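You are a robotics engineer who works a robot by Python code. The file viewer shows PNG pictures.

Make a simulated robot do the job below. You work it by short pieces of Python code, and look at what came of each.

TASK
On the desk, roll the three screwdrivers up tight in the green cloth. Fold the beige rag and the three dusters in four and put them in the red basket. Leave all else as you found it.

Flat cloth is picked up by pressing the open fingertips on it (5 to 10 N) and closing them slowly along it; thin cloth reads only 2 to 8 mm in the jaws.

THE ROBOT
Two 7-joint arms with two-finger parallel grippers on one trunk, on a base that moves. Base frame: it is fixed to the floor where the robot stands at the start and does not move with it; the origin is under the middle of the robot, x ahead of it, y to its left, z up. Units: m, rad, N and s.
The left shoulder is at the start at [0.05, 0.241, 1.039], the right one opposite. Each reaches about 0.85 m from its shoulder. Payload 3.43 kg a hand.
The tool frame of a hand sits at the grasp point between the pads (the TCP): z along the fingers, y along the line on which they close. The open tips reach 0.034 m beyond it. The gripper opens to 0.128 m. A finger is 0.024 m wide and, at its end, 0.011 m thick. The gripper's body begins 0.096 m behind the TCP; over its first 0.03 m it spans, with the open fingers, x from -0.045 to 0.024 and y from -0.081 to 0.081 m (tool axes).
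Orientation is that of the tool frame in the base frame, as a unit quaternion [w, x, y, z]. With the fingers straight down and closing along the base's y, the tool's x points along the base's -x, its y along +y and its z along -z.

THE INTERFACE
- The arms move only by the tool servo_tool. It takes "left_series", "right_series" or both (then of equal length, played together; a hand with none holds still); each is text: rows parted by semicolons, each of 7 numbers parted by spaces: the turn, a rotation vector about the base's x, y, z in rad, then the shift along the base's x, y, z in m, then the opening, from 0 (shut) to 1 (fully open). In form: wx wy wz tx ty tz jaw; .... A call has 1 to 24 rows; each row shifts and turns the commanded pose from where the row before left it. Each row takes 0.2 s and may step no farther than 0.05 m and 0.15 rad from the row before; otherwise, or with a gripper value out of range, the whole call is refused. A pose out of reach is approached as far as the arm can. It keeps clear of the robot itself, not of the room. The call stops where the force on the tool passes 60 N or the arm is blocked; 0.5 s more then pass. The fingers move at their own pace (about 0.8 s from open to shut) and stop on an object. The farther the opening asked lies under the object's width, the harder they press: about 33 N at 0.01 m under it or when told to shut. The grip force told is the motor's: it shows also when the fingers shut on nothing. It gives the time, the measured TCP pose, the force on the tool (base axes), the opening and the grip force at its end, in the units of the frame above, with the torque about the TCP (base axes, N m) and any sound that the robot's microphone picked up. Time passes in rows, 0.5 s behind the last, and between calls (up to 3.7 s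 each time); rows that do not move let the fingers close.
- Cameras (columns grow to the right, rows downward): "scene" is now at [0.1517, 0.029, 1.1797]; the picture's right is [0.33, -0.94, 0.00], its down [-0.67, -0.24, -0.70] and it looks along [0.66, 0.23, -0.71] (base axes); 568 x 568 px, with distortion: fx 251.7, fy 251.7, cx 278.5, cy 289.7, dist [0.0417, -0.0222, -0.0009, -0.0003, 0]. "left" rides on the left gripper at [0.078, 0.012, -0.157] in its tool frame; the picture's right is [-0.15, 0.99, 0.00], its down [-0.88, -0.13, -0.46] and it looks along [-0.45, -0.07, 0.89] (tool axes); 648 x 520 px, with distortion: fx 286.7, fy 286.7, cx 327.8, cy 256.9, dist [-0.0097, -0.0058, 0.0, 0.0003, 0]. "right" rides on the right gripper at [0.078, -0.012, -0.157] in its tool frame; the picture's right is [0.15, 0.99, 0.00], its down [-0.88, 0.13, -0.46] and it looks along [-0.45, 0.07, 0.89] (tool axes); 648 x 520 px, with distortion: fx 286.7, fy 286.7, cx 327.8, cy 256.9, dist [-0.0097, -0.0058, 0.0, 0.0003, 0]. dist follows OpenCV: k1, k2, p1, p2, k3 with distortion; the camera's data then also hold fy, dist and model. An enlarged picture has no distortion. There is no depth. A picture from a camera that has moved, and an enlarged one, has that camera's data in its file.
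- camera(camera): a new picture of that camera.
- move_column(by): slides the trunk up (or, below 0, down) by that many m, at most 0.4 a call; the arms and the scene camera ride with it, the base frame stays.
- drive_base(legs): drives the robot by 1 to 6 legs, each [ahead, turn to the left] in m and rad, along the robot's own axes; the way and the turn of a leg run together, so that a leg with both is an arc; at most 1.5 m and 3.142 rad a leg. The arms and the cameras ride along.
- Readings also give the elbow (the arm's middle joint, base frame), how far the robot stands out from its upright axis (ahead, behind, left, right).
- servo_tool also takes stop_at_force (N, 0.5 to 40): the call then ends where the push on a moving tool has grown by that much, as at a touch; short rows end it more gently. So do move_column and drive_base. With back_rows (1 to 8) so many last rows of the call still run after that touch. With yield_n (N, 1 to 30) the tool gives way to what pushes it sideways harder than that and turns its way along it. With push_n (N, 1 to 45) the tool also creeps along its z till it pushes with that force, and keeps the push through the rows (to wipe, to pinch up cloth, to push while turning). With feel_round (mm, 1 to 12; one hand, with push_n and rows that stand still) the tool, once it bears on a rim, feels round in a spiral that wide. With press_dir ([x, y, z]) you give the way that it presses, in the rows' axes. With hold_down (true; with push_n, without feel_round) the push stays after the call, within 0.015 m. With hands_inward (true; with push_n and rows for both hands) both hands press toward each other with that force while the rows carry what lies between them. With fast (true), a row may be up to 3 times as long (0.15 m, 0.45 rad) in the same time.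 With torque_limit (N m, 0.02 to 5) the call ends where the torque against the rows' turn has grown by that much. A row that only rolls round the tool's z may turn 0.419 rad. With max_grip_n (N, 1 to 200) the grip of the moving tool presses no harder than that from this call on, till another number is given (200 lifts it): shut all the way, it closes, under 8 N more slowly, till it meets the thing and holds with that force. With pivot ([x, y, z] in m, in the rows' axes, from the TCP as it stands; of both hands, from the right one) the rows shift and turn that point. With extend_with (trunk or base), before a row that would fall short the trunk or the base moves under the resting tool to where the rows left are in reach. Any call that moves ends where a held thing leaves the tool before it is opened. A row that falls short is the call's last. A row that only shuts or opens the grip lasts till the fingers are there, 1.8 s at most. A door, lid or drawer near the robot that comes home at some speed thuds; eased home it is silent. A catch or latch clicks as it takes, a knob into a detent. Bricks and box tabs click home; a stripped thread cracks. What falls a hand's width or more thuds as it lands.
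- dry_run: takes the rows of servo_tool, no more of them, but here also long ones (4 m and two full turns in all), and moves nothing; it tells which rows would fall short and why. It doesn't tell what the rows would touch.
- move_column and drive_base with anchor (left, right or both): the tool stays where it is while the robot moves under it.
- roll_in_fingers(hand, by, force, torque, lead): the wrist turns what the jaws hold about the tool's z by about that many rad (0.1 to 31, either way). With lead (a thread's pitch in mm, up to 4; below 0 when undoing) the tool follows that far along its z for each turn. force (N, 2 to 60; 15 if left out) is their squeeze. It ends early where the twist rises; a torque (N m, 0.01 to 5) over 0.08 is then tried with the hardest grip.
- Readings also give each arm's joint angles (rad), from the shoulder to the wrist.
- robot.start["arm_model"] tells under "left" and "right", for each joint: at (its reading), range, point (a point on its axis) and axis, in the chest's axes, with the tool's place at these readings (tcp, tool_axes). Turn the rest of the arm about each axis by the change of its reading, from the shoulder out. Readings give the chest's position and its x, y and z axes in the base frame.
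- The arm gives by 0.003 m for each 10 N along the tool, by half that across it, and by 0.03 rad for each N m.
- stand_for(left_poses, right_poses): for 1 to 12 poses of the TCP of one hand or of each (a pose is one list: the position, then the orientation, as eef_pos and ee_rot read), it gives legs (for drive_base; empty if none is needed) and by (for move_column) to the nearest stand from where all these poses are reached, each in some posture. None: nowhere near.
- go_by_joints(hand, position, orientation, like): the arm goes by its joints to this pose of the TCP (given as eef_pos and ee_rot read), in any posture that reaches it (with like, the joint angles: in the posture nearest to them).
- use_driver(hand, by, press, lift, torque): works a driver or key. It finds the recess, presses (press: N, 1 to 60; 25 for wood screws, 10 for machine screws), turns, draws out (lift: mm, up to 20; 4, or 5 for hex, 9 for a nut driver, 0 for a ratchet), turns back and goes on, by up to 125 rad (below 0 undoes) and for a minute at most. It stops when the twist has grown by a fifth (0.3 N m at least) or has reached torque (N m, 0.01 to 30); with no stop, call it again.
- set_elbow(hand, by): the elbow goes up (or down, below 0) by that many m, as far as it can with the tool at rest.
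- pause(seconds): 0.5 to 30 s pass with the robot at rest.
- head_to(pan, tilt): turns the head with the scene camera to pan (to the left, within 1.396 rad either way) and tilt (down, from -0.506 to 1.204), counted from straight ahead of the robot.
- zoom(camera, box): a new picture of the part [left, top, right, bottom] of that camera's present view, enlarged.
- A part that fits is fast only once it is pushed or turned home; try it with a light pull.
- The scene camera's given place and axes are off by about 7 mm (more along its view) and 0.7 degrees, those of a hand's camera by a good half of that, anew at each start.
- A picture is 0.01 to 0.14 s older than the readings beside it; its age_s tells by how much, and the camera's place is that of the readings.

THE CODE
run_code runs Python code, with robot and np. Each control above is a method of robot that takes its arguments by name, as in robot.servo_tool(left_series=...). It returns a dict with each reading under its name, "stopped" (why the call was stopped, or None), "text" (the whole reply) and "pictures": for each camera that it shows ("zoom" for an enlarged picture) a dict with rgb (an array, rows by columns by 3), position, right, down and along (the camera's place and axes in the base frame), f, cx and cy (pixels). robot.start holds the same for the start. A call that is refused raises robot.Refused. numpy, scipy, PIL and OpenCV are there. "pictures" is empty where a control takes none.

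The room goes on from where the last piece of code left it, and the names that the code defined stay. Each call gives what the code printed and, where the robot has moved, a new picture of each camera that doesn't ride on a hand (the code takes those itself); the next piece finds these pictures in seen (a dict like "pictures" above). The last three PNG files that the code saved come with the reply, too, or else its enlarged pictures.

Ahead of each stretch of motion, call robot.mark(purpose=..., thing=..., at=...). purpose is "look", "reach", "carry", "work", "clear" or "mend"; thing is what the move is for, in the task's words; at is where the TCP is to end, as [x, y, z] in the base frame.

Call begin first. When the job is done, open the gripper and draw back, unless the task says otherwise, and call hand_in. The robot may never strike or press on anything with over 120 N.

Request:
begin()

```text
The code runs in /workdir/runs/start0.
clock: 0.0
left_eef_pos: [0.4163, 0.3261, 0.9937]
left_ee_rot: [0.0, 0.0, 1.0, 0.0]
left_ft_force: [0.0, 0.0, 0.0]
left_ft_torque: [0.0, 0.0, 0.0]
left_opening: 0.128
left_gripper_force: 0.0
left_joint angles: [-0.403, 2.299, 0.607, 1.751, 2.234, -1.529, 0.532]
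left_elbow: [0.149, 0.465, 1.23]
right_eef_pos: [0.4175, -0.1398, 0.9931]
right_ee_rot: [0.0, 0.0, 1.0, 0.0]
right_ft_force: [0.0, 0.0, 0.0]
right_ft_torque: [0.0, 0.0, 0.0]
right_opening: 0.128
right_gripper_force: 0.1
right_joint angles: [2.129, 0.604, -1.674, 1.73, -1.082, 1.71, -2.005]
right_elbow: [0.277, -0.401, 1.178]
trunk travel left (down, up): [-0.21, 0.191]
robot x, y, heading: [-0.0023, 0.0015, 0.003]
stands out: [0.46, 0.28, 0.54, 0.46]
chest position: [-0.0, -0.0, 1.0385]
chest axes: [[1.0, 0.0, 0.0], [0.0, 1.0, 0.0], [0.0, 0.0, 1.0]]
head pan, tilt: [0.34, 0.794]
at 0 s; pictures: scene
```

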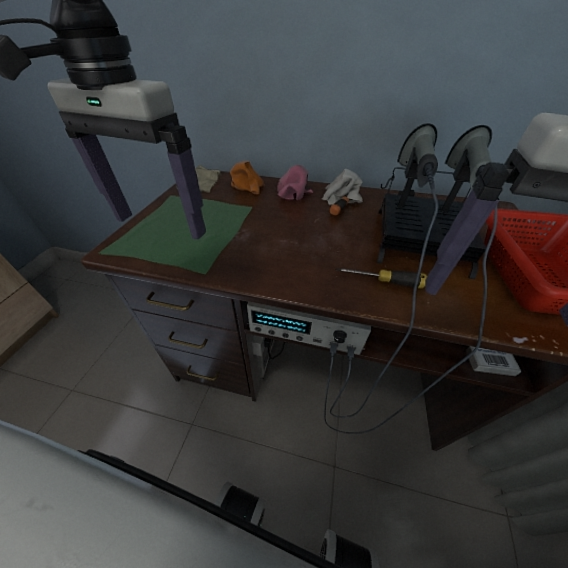

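```python
import numpy as np, cv2
from PIL import Image
print(robot.start.keys())
print(robot.start['text'] if 'text' in robot.start else '')
print(robot.start['arm_model'])
def save(p,name,scale=1):
    im=Image.fromarray(p['rgb'].astype(np.uint8))
    if scale!=1: im=im.resize((int(im.width*scale),int(im.height*scale)),Image.LANCZOS)
    im.save(name)
r=robot.camera(camera='left'); pl=r['pictures']['left']; save(pl,'l.png',1.5)
r=robot.camera(camera='right'); pr=r['pictures']['right']; save(pr,'r.png',1.5)
print({k:v for k,v in pl.items() if k!='rgb'})
r=robot.zoom(camera='scene',box=[70,130,370,330]); pz=r['pictures']['zoom']; save(pz,'z.png')
print({k:v for k,v in pz.items() if k!='rgb'}, pz['rgb'].shape)
```

```text
dict_keys(['stopped', 'text', 'clock', 'left_eef_pos', 'left_ee_rot', 'left_ft_force', 'left_ft_torque', 'left_opening', 'left_gripper_force', 'left_joint angles', 'left_elbow', 'right_eef_pos', 'right_ee_rot', 'right_ft_force', 'right_ft_torque', 'right_opening', 'right_gripper_force', 'right_joint angles', 'right_elbow', 'trunk travel left (down, up)', 'robot x, y, heading', 'stands out', 'chest position', 'chest axes', 'head pan, tilt', 'pictures', 'arm_model'])
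clock: 0.0
left_eef_pos: [0.4163, 0.3261, 0.9937]
left_ee_rot: [0.0, 0.0, 1.0, 0.0]
left_ft_force: [0.0, 0.0, 0.0]
left_ft_torque: [0.0, 0.0, 0.0]
left_opening: 0.128
left_gripper_force: 0.0
left_joint angles: [-0.403, 2.299, 0.607, 1.751, 2.234, -1.529, 0.532]
left_elbow: [0.149, 0.465, 1.23]
right_eef_pos: [0.4175, -0.1398, 0.9931]
right_ee_rot: [0.0, 0.0, 1.0, 0.0]
right_ft_force: [0.0, 0.0, 0.0]
right_ft_torque: [0.0, 0.0, 0.0]
right_opening: 0.128
right_gripper_force: 0.1
right_joint angles: [2.129, 0.604, -1.674, 1.73, -1.082, 1.71, -2.005]
right_elbow: [0.277, -0.401, 1.178]
trunk travel left (down, up): [-0.21, 0.191]
robot x, y, heading: [-0.0023, 0.0015, 0.003]
stands out: [0.46, 0.28, 0.54, 0.46]
chest position: [-0.0, -0.0, 1.0385]
chest axes: [[1.0, 0.0, 0.0], [0.0, 1.0, 0.0], [0.0, 0.0, 1.0]]
head pan, tilt: [0.34, 0.794]
{'left': {'at': [-0.40352, 2.29912, 0.60737, 1.74987, 2.23385, -1.52961, 0.53215], 'range': [[-1.15192, 2.96706], [-0.40143, 2.56563], [-2.56563, 2.56563], [0.03491, 2.51327], [-2.86234, 2.86234], [-2.00713, 2.00713], [-3.00197, 3.00197]], 'point': [[0.05, 0.1767, 0.0], [0.05, 0.2411, 0.0], [0.0743, 0.3106, 0.0569], [0.1495, 0.4649, 0.1911], [0.2406, 0.4296, 0.1995], [0.4162, 0.3262, 0.1912], [0.4162, 0.3262, 0.1362]], 'axis': [[0.0, -1.0, 0.0], [0.9197, 0.0, -0.3927], [-0.2613, -0.7463, -0.6121], [0.2843, 0.5465, -0.7877], [-0.8611, 0.5068, 0.0408], [-0.5072, -0.8618, 0.0003], [-0.0002, 0.0005, 1.0]], 'slides': [False, False, False, False, False, False, False], 'tcp': [0.4163, 0.3261, -0.0448], 'tool_axes': [[-1.0, -0.0002, -0.0002], [-0.0002, 1.0, -0.0005], [0.0002, -0.0005, -1.0]]}, 'right': {'at': [2.12913, 0.60406, -1.67447, 1.72997, -1.0828, 1.71042, -2.00521], 'range': [[-1.15192, 2.96706], [-0.40143, 2.56563], [-2.56563, 2.56563],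 [0.03491, 2.51327], [-2.86234, 2.86234], [-2.00713, 2.00713], [-3.00197, 3.00197]], 'point': [[0.05, -0.1768, 0.0], [0.05, -0.2412, 0.0], [0.1149, -0.294, 0.0405], [0.2771, -0.4008, 0.1394], [0.3325, -0.3232, 0.1621], [0.4175, -0.14, 0.1906], [0.4175, -0.1399, 0.1356]], 'axis': [[0.0, -1.0, 0.0], [0.5297, 0.0, -0.8482], [0.6981, -0.568, 0.436], [-0.477, 0.0852, 0.8747], [0.4165, 0.8983, 0.1397], [-0.9072, 0.4206, 0.0002], [0.0, 0.0006, -1.0]], 'slides': [False, False, False, False, False, False, False], 'tcp': [0.4175, -0.1398, -0.0454], 'tool_axes': [[-1.0, -0.0002, 0.0], [-0.0002, 1.0, 0.0006], [0.0, 0.0006, -1.0]]}}
{'position': array([0.338 , 0.3373, 1.1503]), 'right': array([ 1.474e-01,  9.890e-01, -5.000e-04]), 'down': array([ 0.88  , -0.1309,  0.4565]), 'along': array([ 0.4516, -0.0677, -0.8897]), 'f': 286.7, 'cx': 327.8, 'cy': 256.9, 'fy': 286.7, 'dist': array([-0.0097, -0.0058,  0.    ,  0.0003,  0.    ]), 'model': 'radial', 'age_s': 0.047}
{'position': array([0.1517, 0.029 , 1.1797]), 'right': array([ 0.3344, -0.9424,  0.    ]), 'down': array([-0.6722, -0.2385, -0.7009]), 'along': array([ 0.6606,  0.2344, -0.7132]), 'f': 483.4, 'cx': 393.0, 'cy': 396.2, 'age_s': 0.03} (568, 568, 3)
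at 0 s; pictures: l.png, r.png, z.png
```

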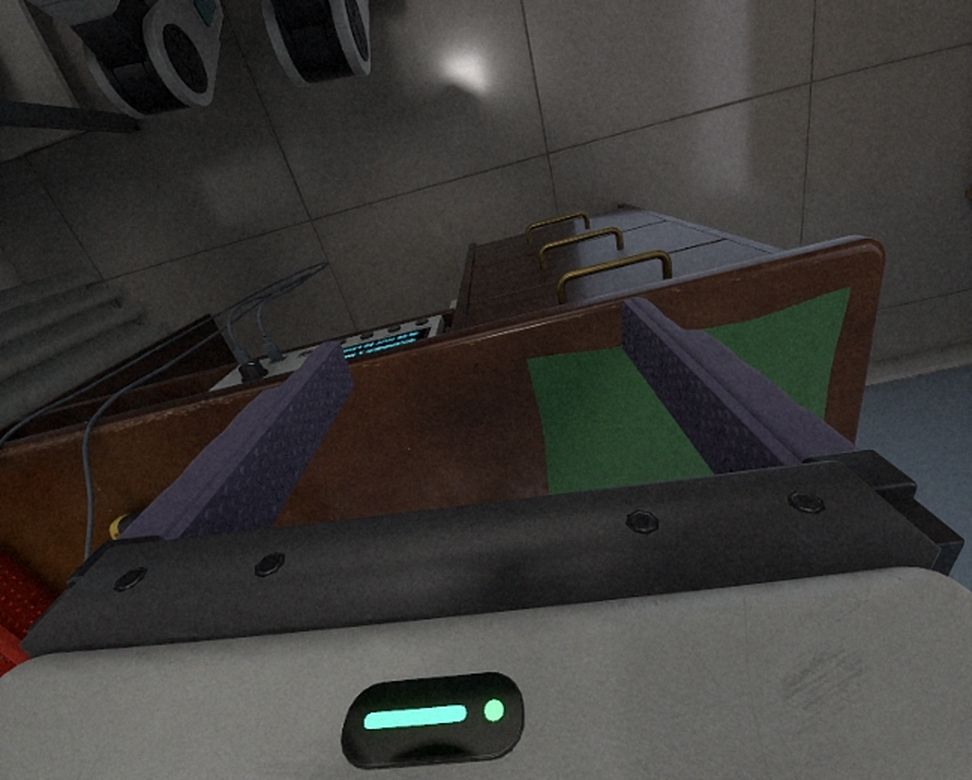

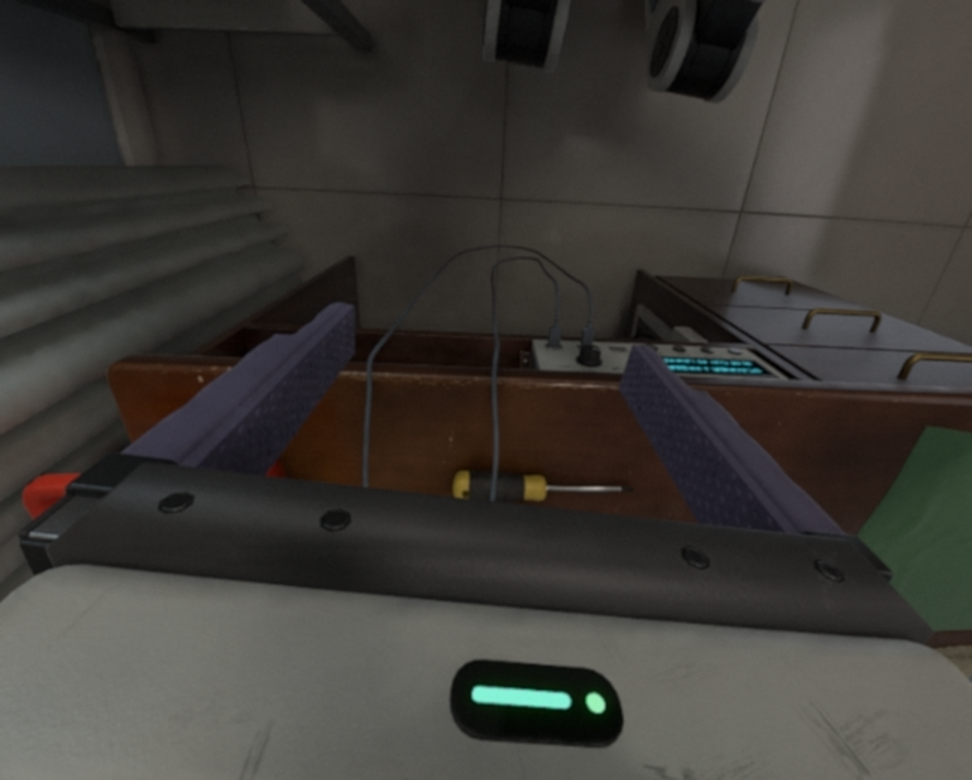

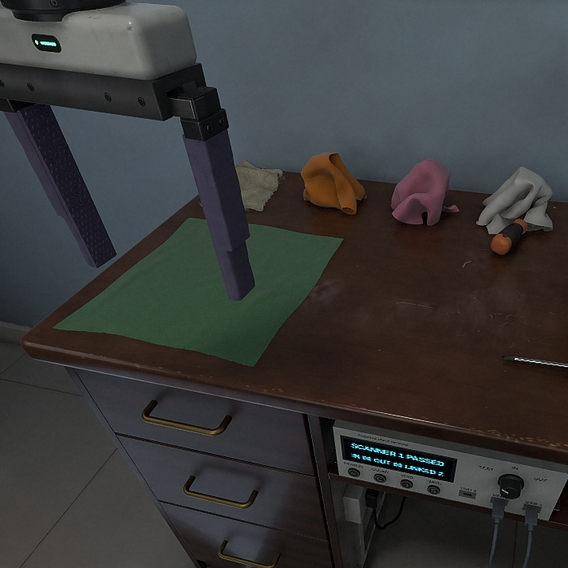

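```python
def zoom(box,name,cam='scene',scale=1.6):
    r=robot.zoom(camera=cam,box=box); p=r['pictures']['zoom']; save(p,name,scale); return p
z1=zoom([180,140,290,250],'z1.png')
z2=zoom([270,140,390,260],'z2.png')
z3=zoom([340,110,568,340],'z3.png')
```

```text
at 0 s; pictures: z1.png, z2.png, z3.png
```

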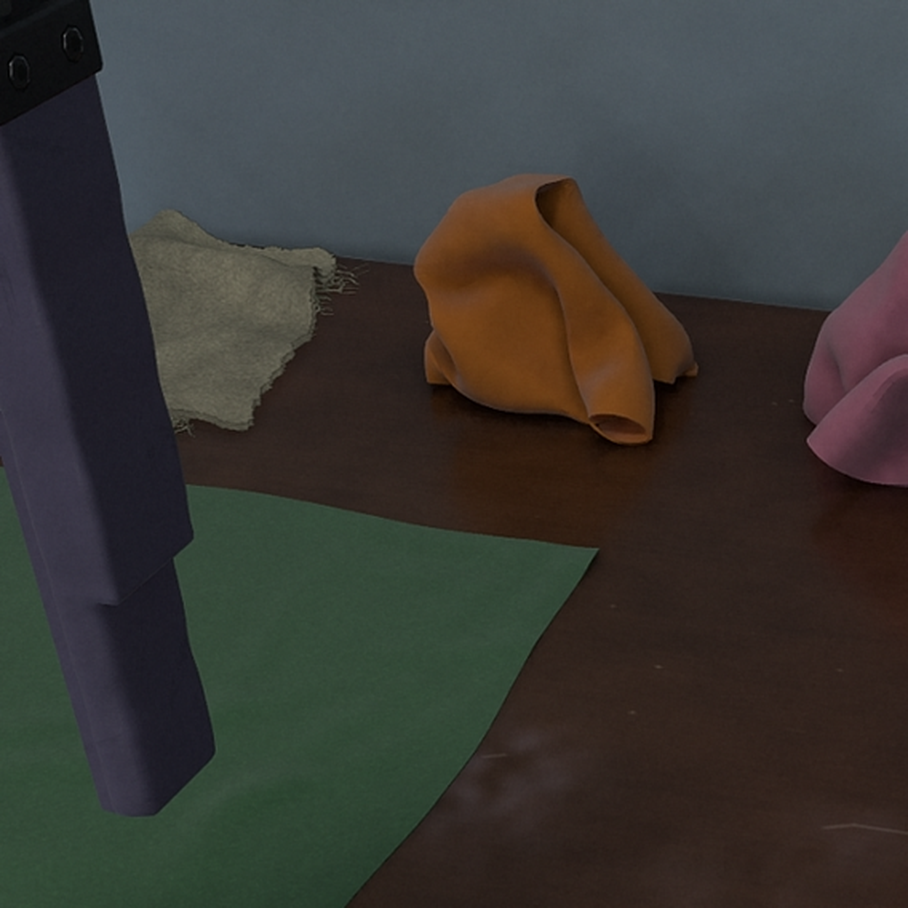

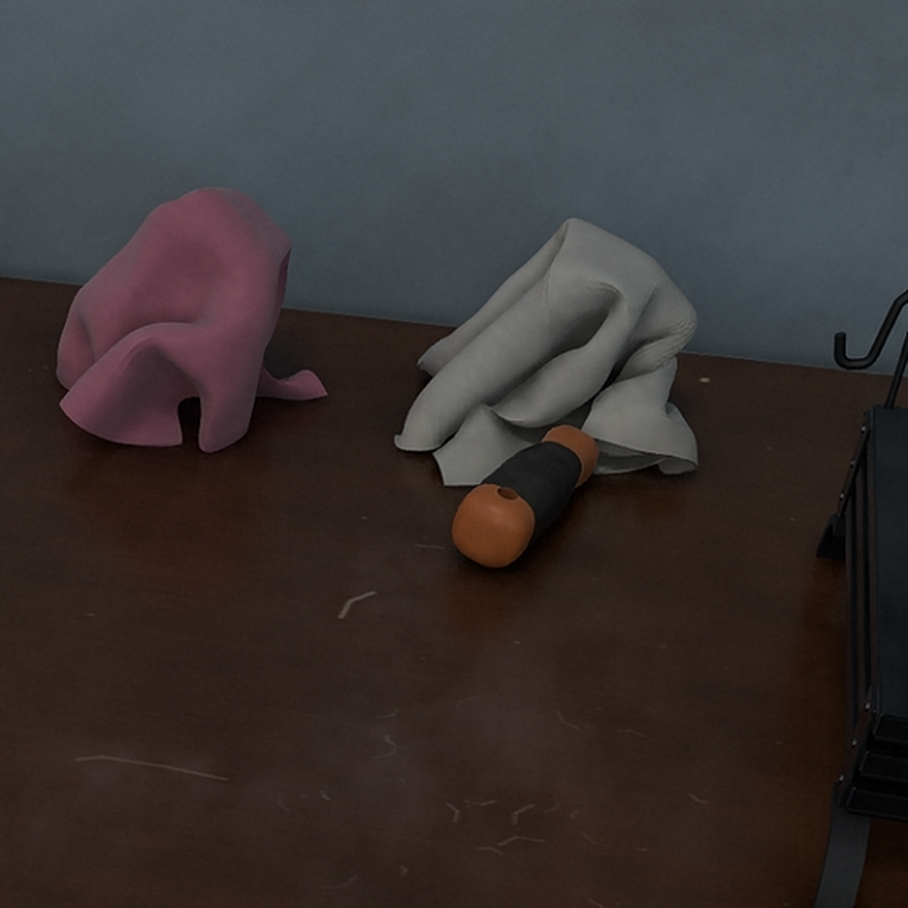

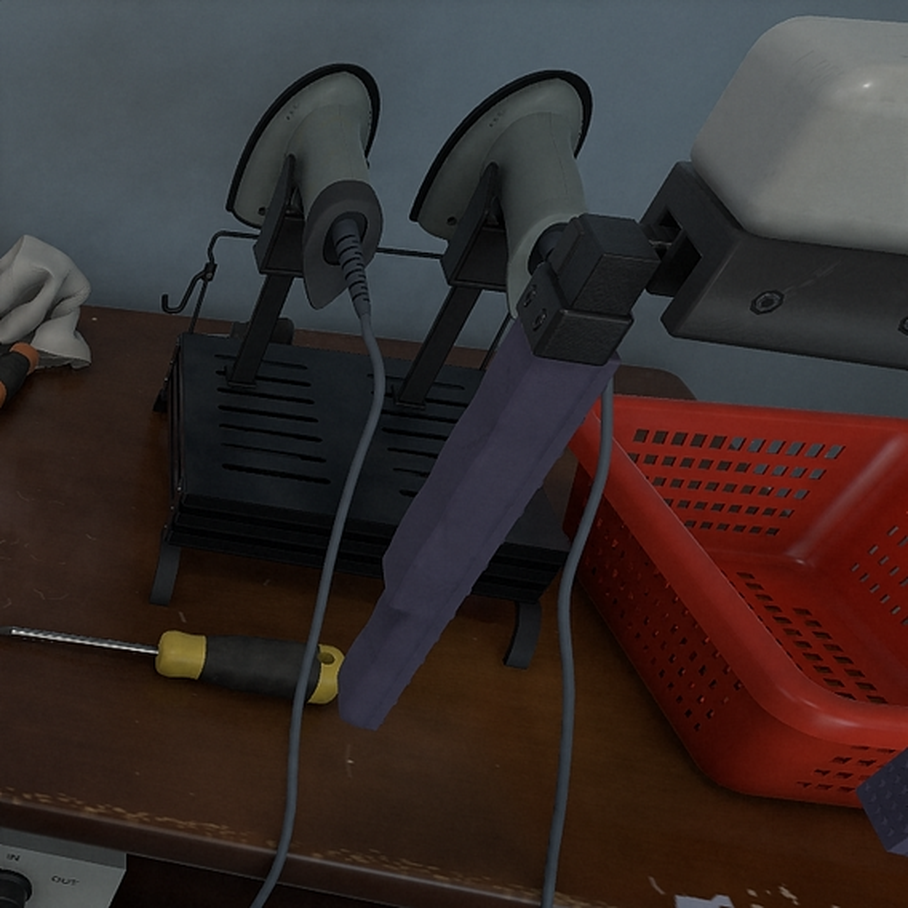

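```python
def K(p): return np.array([[p['f'],0,p['cx']],[0,p.get('fy',p['f']),p['cy']],[0,0,1.]])
def Rm(p): return np.stack([p['right'],p['down'],p['along']],1)
def ray(p,u,v):
    d=p.get('dist',None)
    if d is not None:
        xy=cv2.undistortPoints(np.array([[[u,v]]],float),K(p),np.array(d,float))[0,0]
    else: xy=np.array([(u-p['cx'])/p['f'],(v-p['cy'])/p.get('fy',p['f'])])
    w=Rm(p)@np.array([xy[0],xy[1],1.]); return np.array(p['position']),w/np.linalg.norm(w)
def onz(p,u,v,z):
    o,w=ray(p,u,v); return o+w*(z-o[2])/w[2]
def tri(*obs):
    A=np.zeros((3,3));b=np.zeros(3);rs=[]
    for p,u,v in obs:
        o,w=ray(p,u,v);M=np.eye(3)-np.outer(w,w);A+=M;b+=M@o;rs.append((o,M))
    x=np.linalg.solve(A,b); return x,[round(float(np.linalg.norm(M@(x-o))),4) for o,M in rs]
def proj(p,X):
    X=np.atleast_2d(X).astype(float); c=(X-p['position'])@Rm(p)
    d=p.get('dist',None)
    uv,_=cv2.projectPoints(c,np.zeros(3),np.zeros(3),K(p),np.array(d,float) if d is not None else np.zeros(5))
    return uv[:,0]
np.set_printoptions(precision=4,suppress=True)
ps=robot.start['pictures']['scene']
print(tri((pz,252,365),(pl,527/1.5,358/1.5)))
print(tri((pz,252,365),(pl,527/1.5,358/1.5),(pr,926/1.5,427/1.5)))
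print(tri((pz,54,328),(pl,851/1.5,288/1.5)))
print(tri((pz,503,358),(pr,633/1.5,489/1.5)))
print(tri((pl,527/1.5,358/1.5),(pr,926/1.5,427/1.5)))
z4=zoom([440,190,568,380],'z4.png')
z5=zoom([230,280,568,470],'z5.png')
z6=zoom([70,140,260,330],'z6.png')
```

```text
(array([0.5073, 0.3433, 0.7811]), [0.0057, 0.0057])
(array([0.5134, 0.345 , 0.7713]), [0.0068, 0.0068, 0.0035])
(array([0.4781, 0.6223, 0.7901]), [0.0056, 0.0056])
(array([0.6362, 0.0526, 0.7756]), [0.0005, 0.0005])
(array([0.5129, 0.3464, 0.7649]), [0.0036, 0.0036])
at 0 s; pictures: z4.png, z5.png, z6.png
```

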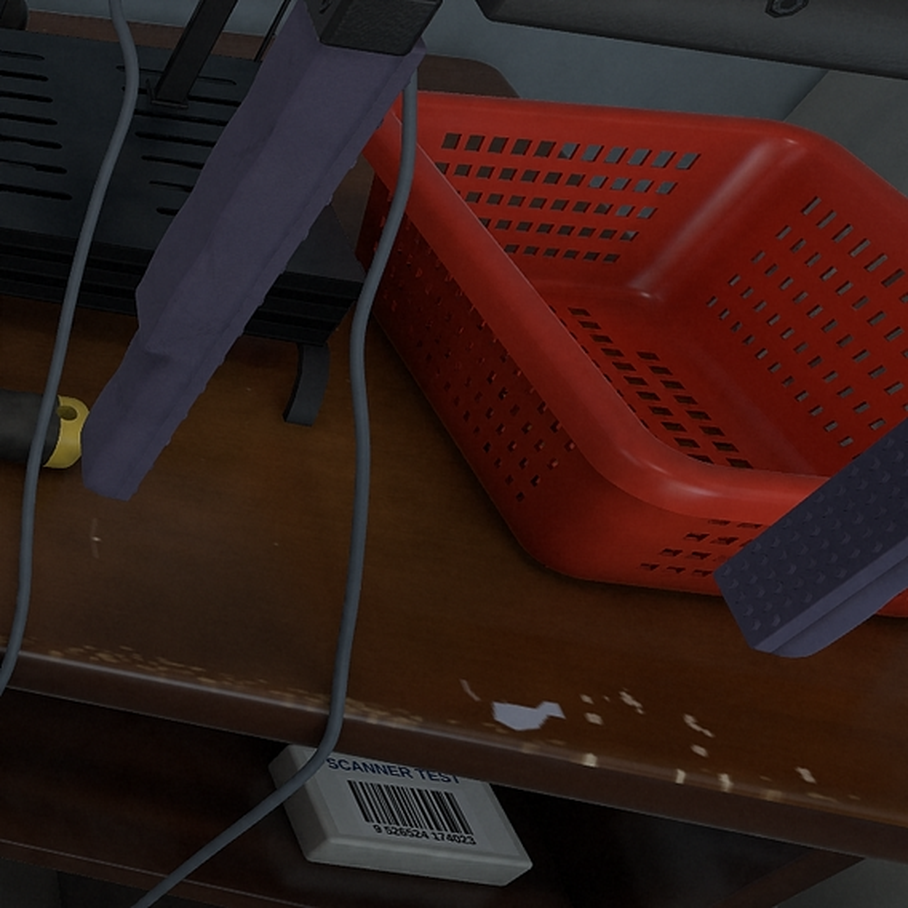

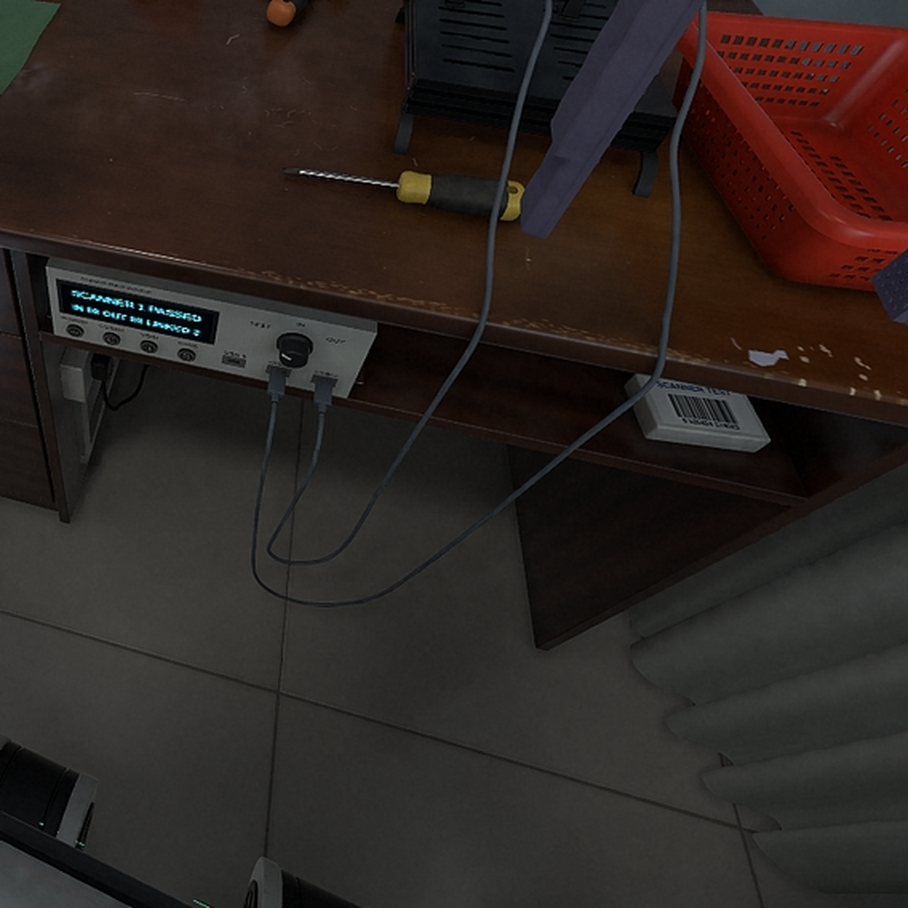

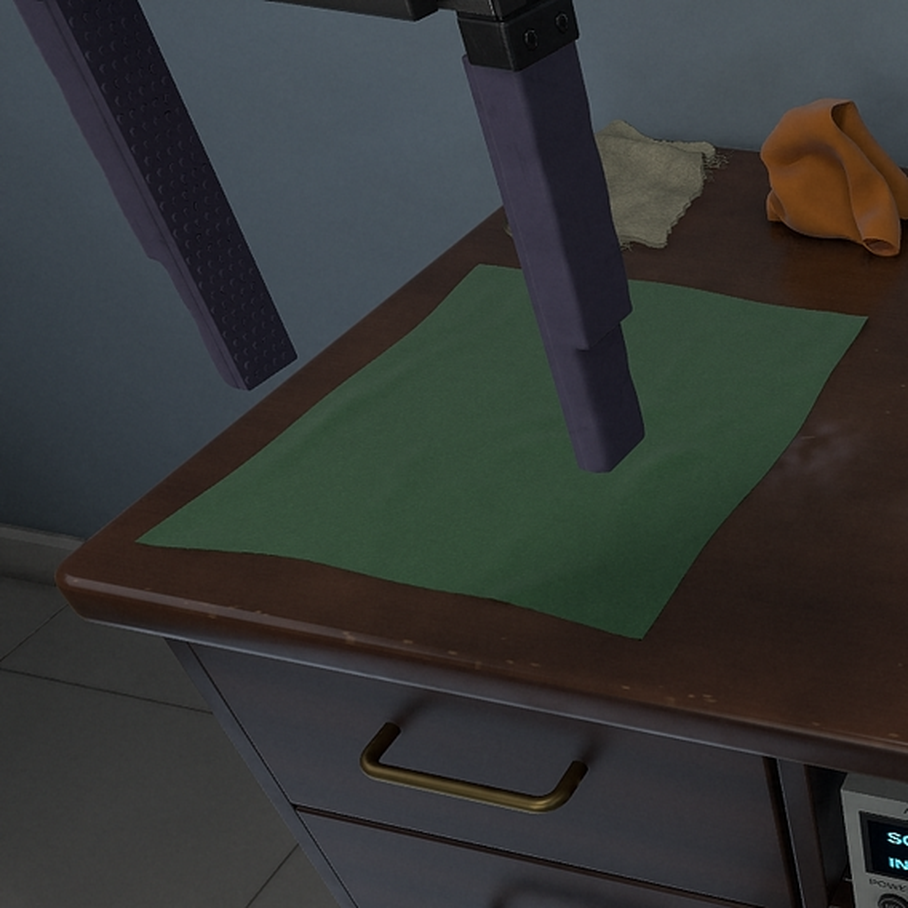

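```python
ZD=0.768
def gam(a,g=0.6):
    return (255*(a/255.)**g).astype(np.uint8)
def ortho(p,x0,x1,y0,y1,z=None,res=0.001,name=None,g=0.7,grid=0.05):
    z=ZD if z is None else z
    xs=np.arange(x1,x0,-res); ys=np.arange(y1,y0,-res)
    X,Y=np.meshgrid(xs,ys,indexing='ij')
    P=np.stack([X.ravel(),Y.ravel(),np.full(X.size,z)],1)
    c=(P-p['position'])@Rm(p)
    xn=c[:,0]/c[:,2]; yn=c[:,1]/c[:,2]
    d=p.get('dist',None)
    if d is not None:
        r2=xn**2+yn**2; k=1+d[0]*r2+d[1]*r2**2+d[4]*r2**3
        xn,yn=xn*k+2*d[2]*xn*yn+d[3]*(r2+2*xn**2), yn*k+d[2]*(r2+2*yn**2)+2*d[3]*xn*yn
    u=(xn*p['f']+p['cx']).reshape(X.shape).astype(np.float32); v=(yn*p.get('fy',p['f'])+p['cy']).reshape(X.shape).astype(np.float32)
    u[(c[:,2]<=0.02).reshape(X.shape)]=-10
    im=gam(cv2.remap(p['rgb'].astype(np.uint8),u,v,cv2.INTER_CUBIC),g)
    raw=im.copy()
    if grid:
        ov=im.copy()
        for x in np.arange(np.ceil(x0/grid)*grid,x1,grid):
            r_=int(round((x1-x)/res)); cv2.line(ov,(0,r_),(im.shape[1],r_),(255,255,255),1)
        for y in np.arange(np.ceil(y0/grid)*grid,y1,grid):
            c_=int(round((y1-y)/res)); cv2.line(ov,(c_,0),(c_,im.shape[0]),(255,255,255),1)
        im=cv2.addWeighted(im,0.8,ov,0.2,0)
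        for x in np.arange(np.ceil(x0/grid)*grid,x1,grid):
            cv2.putText(im,'%.2f'%x,(2,int(round((x1-x)/res))-2),0,0.4,(255,255,0),1)
        for y in np.arange(np.ceil(y0/grid)*grid,y1,grid):
            cv2.putText(im,'%.2f'%y,(int(round((y1-y)/res))+2,12),0,0.4,(255,255,0),1)
    if name: Image.fromarray(im).save(name)
    return raw
ortho(ps,0.4,1.15,-0.6,0.8,name='o.png',res=0.0012,grid=0.1)
def zoom(box,name,cam='scene',scale=1.6,g=0.7):
    r=robot.zoom(camera=cam,box=box); p=r['pictures']['zoom']
    if name:
        im=Image.fromarray(gam(p['rgb'],g)); im=im.resize((int(im.width*scale),int(im.height*scale)),Image.LANCZOS); im.save(name)
    return p
z7=zoom([365,150,455,240],'z7.png',g=0.5)
z8=zoom([430,160,520,250],'z8.png',g=0.5)
```

```text
at 0 s; pictures: o.png, z7.png, z8.png
```

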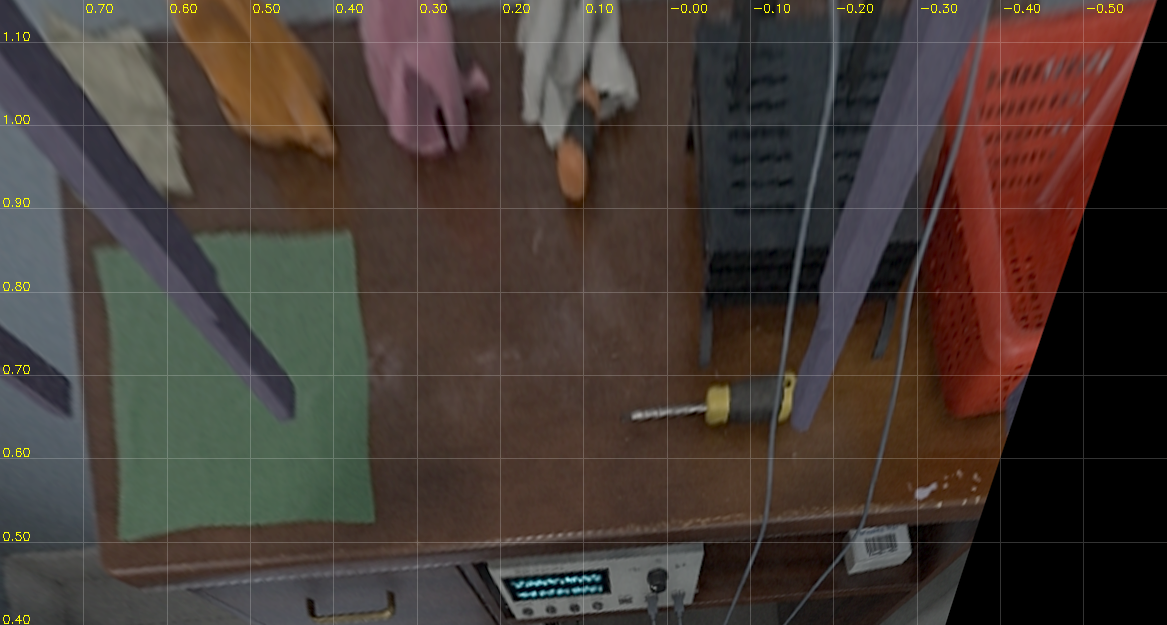

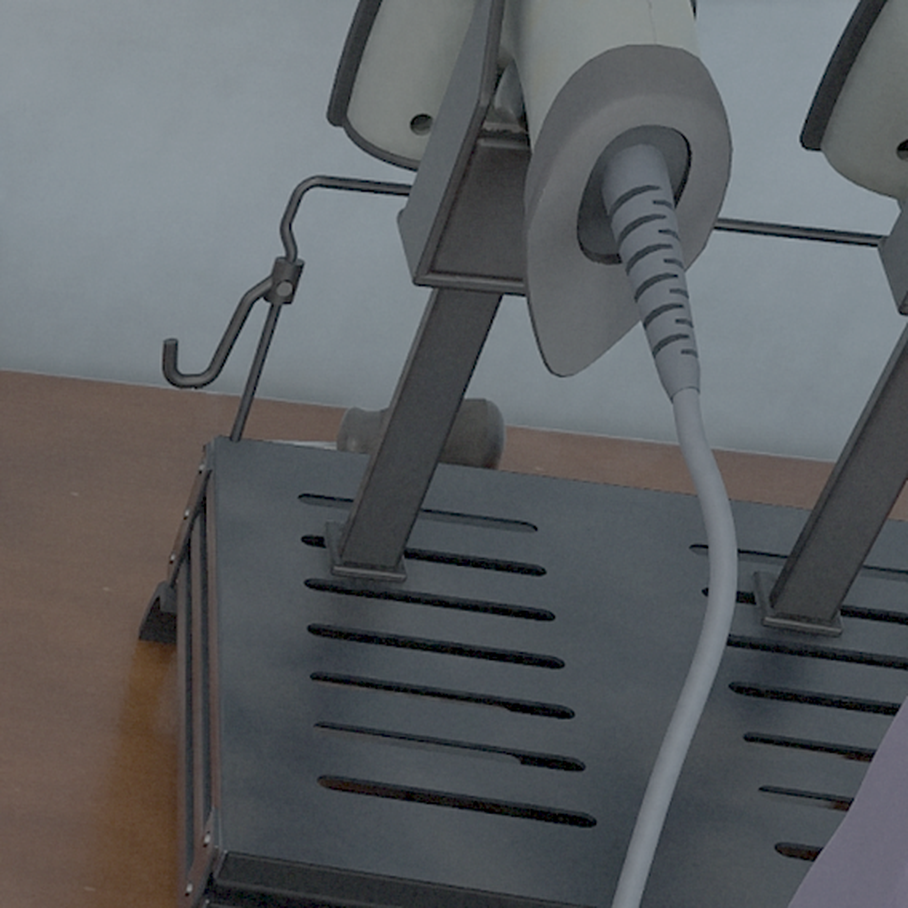

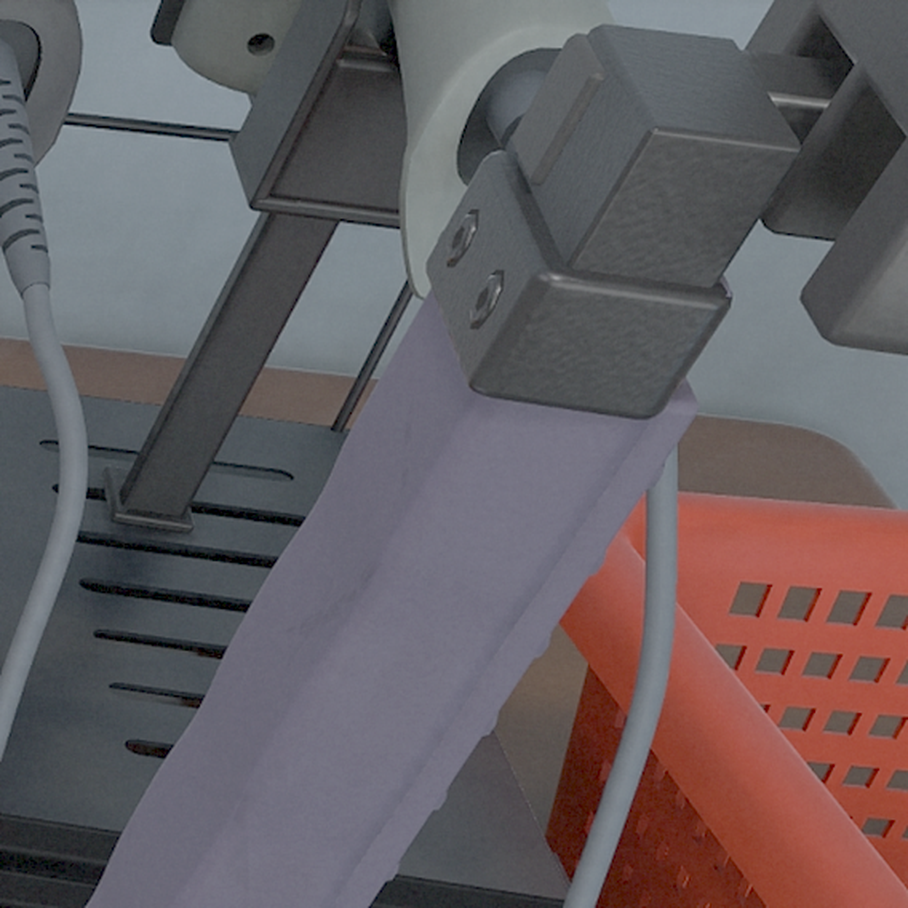

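```python
s=1.6
for nm,(u,v),z in [('handle end',(500,435),ZD+0.016),('neck',(340,432),ZD+0.016),('blade',(280,443),ZD+0.01),('stand back left foot',(140,640),ZD),('desk back',(100,380),ZD),('desk back',(800,458),ZD)]:
    print(nm,onz(z7,u/s,v/s,z))
print('front foot L',onz(z3,158/s,603/s,ZD),'front foot R',onz(z3,517/s,665/s,ZD))
print('wheel',tri((ps,240,505),(pl,320/1.5,40/1.5)), tri((ps,240,505),(pr,700/1.5,50/1.5)), tri((ps,345,550),(pr,525/1.5,30/1.5)))
print(tri((pl,320/1.5,40/1.5),(pr,700/1.5,50/1.5)),tri((pl,160/1.5,60/1.5),(pr,700/1.5,50/1.5)),tri((pl,160/1.5,60/1.5),(pr,525/1.5,30/1.5)))
# cables
print('cable',tri((z5,300/s,603/s),(pr,490/1.5,246/1.5)))
print('cable2',tri((z5,300/s,563/s),(pr,515/1.5,258/1.5)))
print('plug',tri((z5,277/s,385/s),(pr,590/1.5,340/1.5)))
z9=zoom([0,380,400,568],'z9.png')
z10=zoom([0,0,648,260],'z10.png',cam='left')
z11=zoom([0,0,648,260],'z11.png',cam='right')
```

```text
handle end [ 1.1162 -0.1275  0.784 ]
neck [ 1.1003 -0.0758  0.784 ]
blade [ 1.0988 -0.058   0.778 ]
stand back left foot [ 0.9622 -0.0237  0.768 ]
desk back [1.1542 0.0045 0.768 ]
desk back [ 1.1713 -0.233   0.768 ]
front foot L [ 0.7095 -0.045   0.768 ] front foot R [ 0.7213 -0.2536  0.768 ]
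wheel (array([0.1681, 0.1323, 0.4549]), [0.0103, 0.0103]) (array([0.1681, 0.1173, 0.4369]), [0.0146, 0.0146]) (array([ 0.1773, -0.1191,  0.4121]), [0.0144, 0.0144])
(array([0.1465, 0.1208, 0.3943]), [0.0024, 0.0024]) (array([0.204 , 0.0324, 0.6413]), [0.0069, 0.0069]) (array([ 0.1411, -0.128 ,  0.3737]), [0.018, 0.018])
cable (array([ 0.5257, -0.1203,  0.0345]), [0.0111, 0.0111])
cable2 (array([ 0.4994, -0.0781,  0.2664]), [0.0034, 0.0034])
plug (array([0.5292, 0.0115, 0.6017]), [0.0006, 0.0006])
at 0 s; pictures: z9.png, z10.png, z11.png
```

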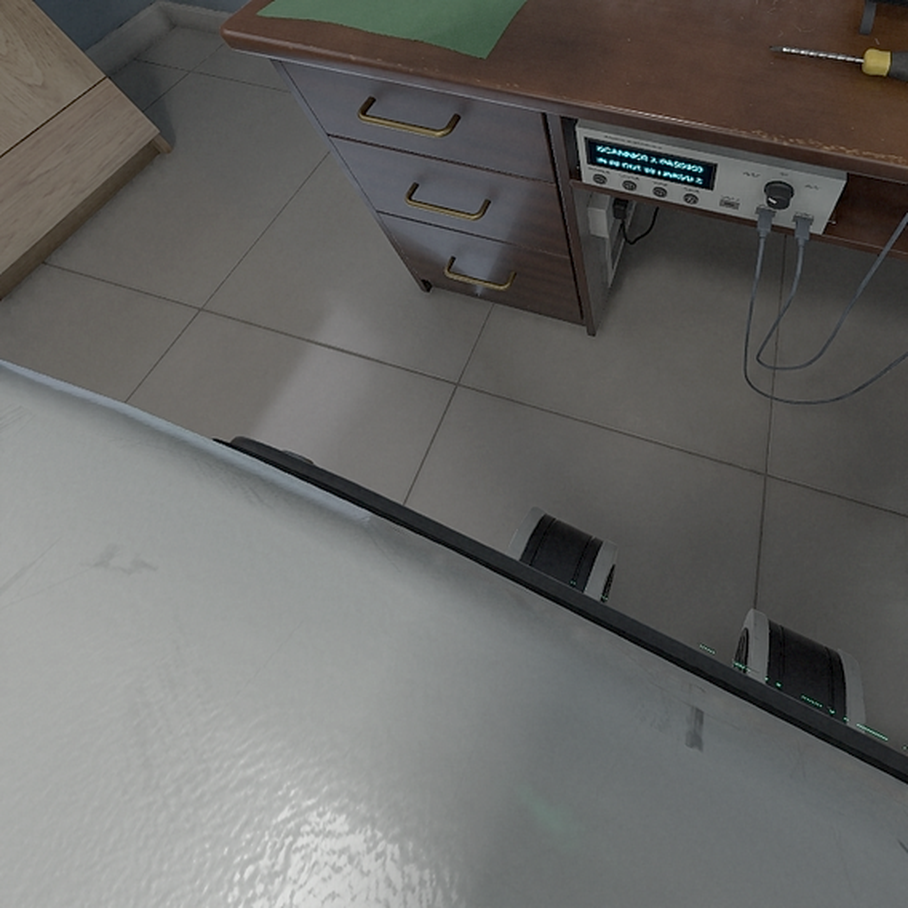

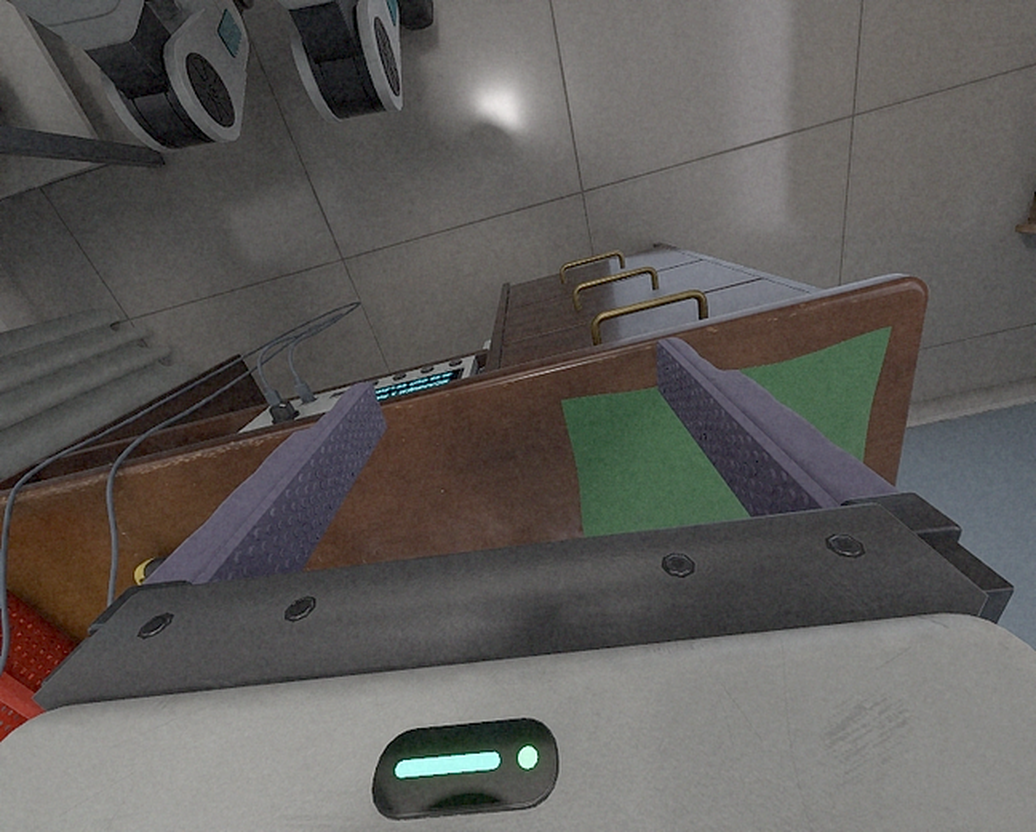

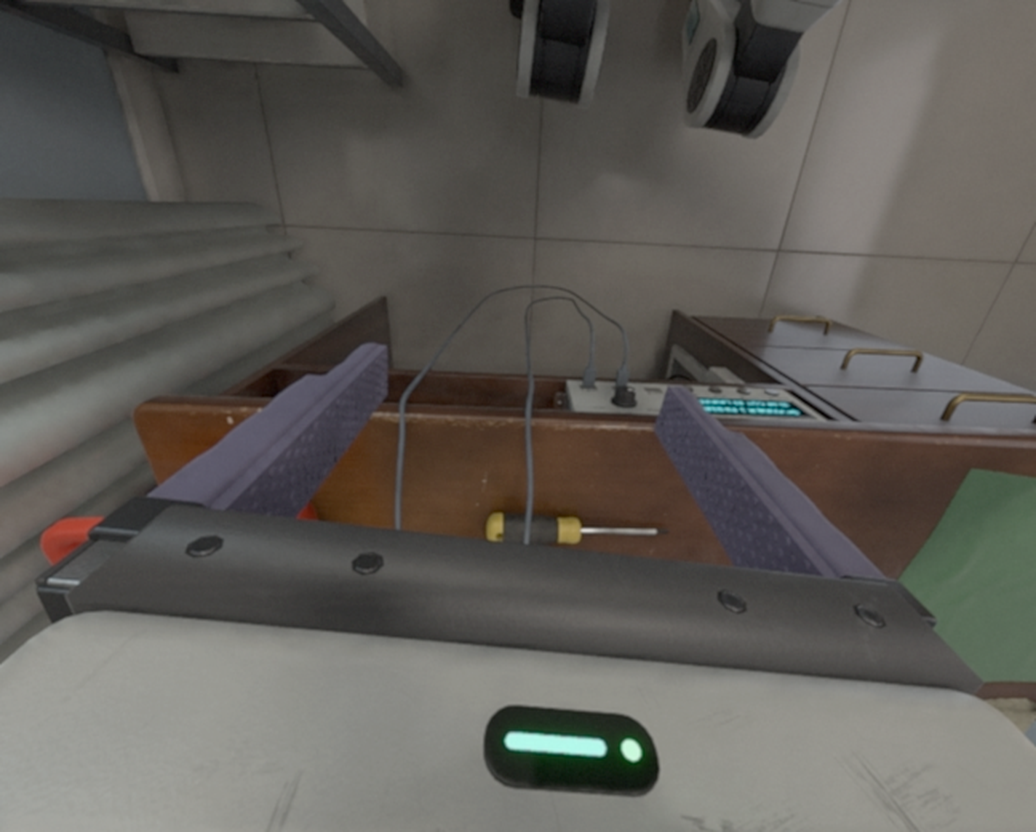

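```python
P0={'ps':ps,'z3':z3,'z7':z7,'z8':z8,'z1':z1,'z2':z2,'z4':z4}
robot.mark(purpose='look',thing='the three screwdrivers',at=[0.417,0.326,1.17])
r=robot.move_column(by=0.18); print(r['text'])
ps1=robot.camera(camera='scene')['pictures']['scene']
a1=zoom([330,150,568,388],'a1.png')
a2=zoom([90,180,380,400],'a2.png')
a3=zoom([350,190,450,290],'a3.png')
```

```text
clock: 2.8
left_eef_pos: [0.4163, 0.3263, 1.1729]
left_ee_rot: [0.0, 0.0, 1.0, 0.0]
left_ft_force: [-0.6, 1.2, -0.4]
left_ft_torque: [-0.11, -0.14, -0.06]
left_opening: 0.128
left_gripper_force: 0.1
left_joint angles: [-0.403, 2.299, 0.606, 1.752, 2.232, -1.527, 0.532]
left_elbow: [0.149, 0.465, 1.41]
right_eef_pos: [0.4177, -0.1398, 1.172]
right_ee_rot: [0.0, 0.0, 1.0, 0.0]
right_ft_force: [-0.1, -1.0, -1.5]
right_ft_torque: [0.29, -0.08, 0.02]
right_opening: 0.128
right_gripper_force: 0.0
right_joint angles: [2.126, 0.604, -1.674, 1.731, -1.086, 1.71, -2.004]
right_elbow: [0.278, -0.401, 1.357]
trunk travel left (down, up): [-0.39, 0.011]
robot x, y, heading: [-0.0023, 0.0015, 0.003]
stands out: [0.46, 0.28, 0.54, 0.46]
chest position: [0.0001, 0.0, 1.2187]
chest axes: [[1.0, 0.0, -0.0001], [0.0, 1.0, 0.0], [0.0001, 0.0, 1.0]]
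head pan, tilt: [0.34, 0.794]
at 3 s; pictures: scene, a1.png, a2.png, a3.png
```

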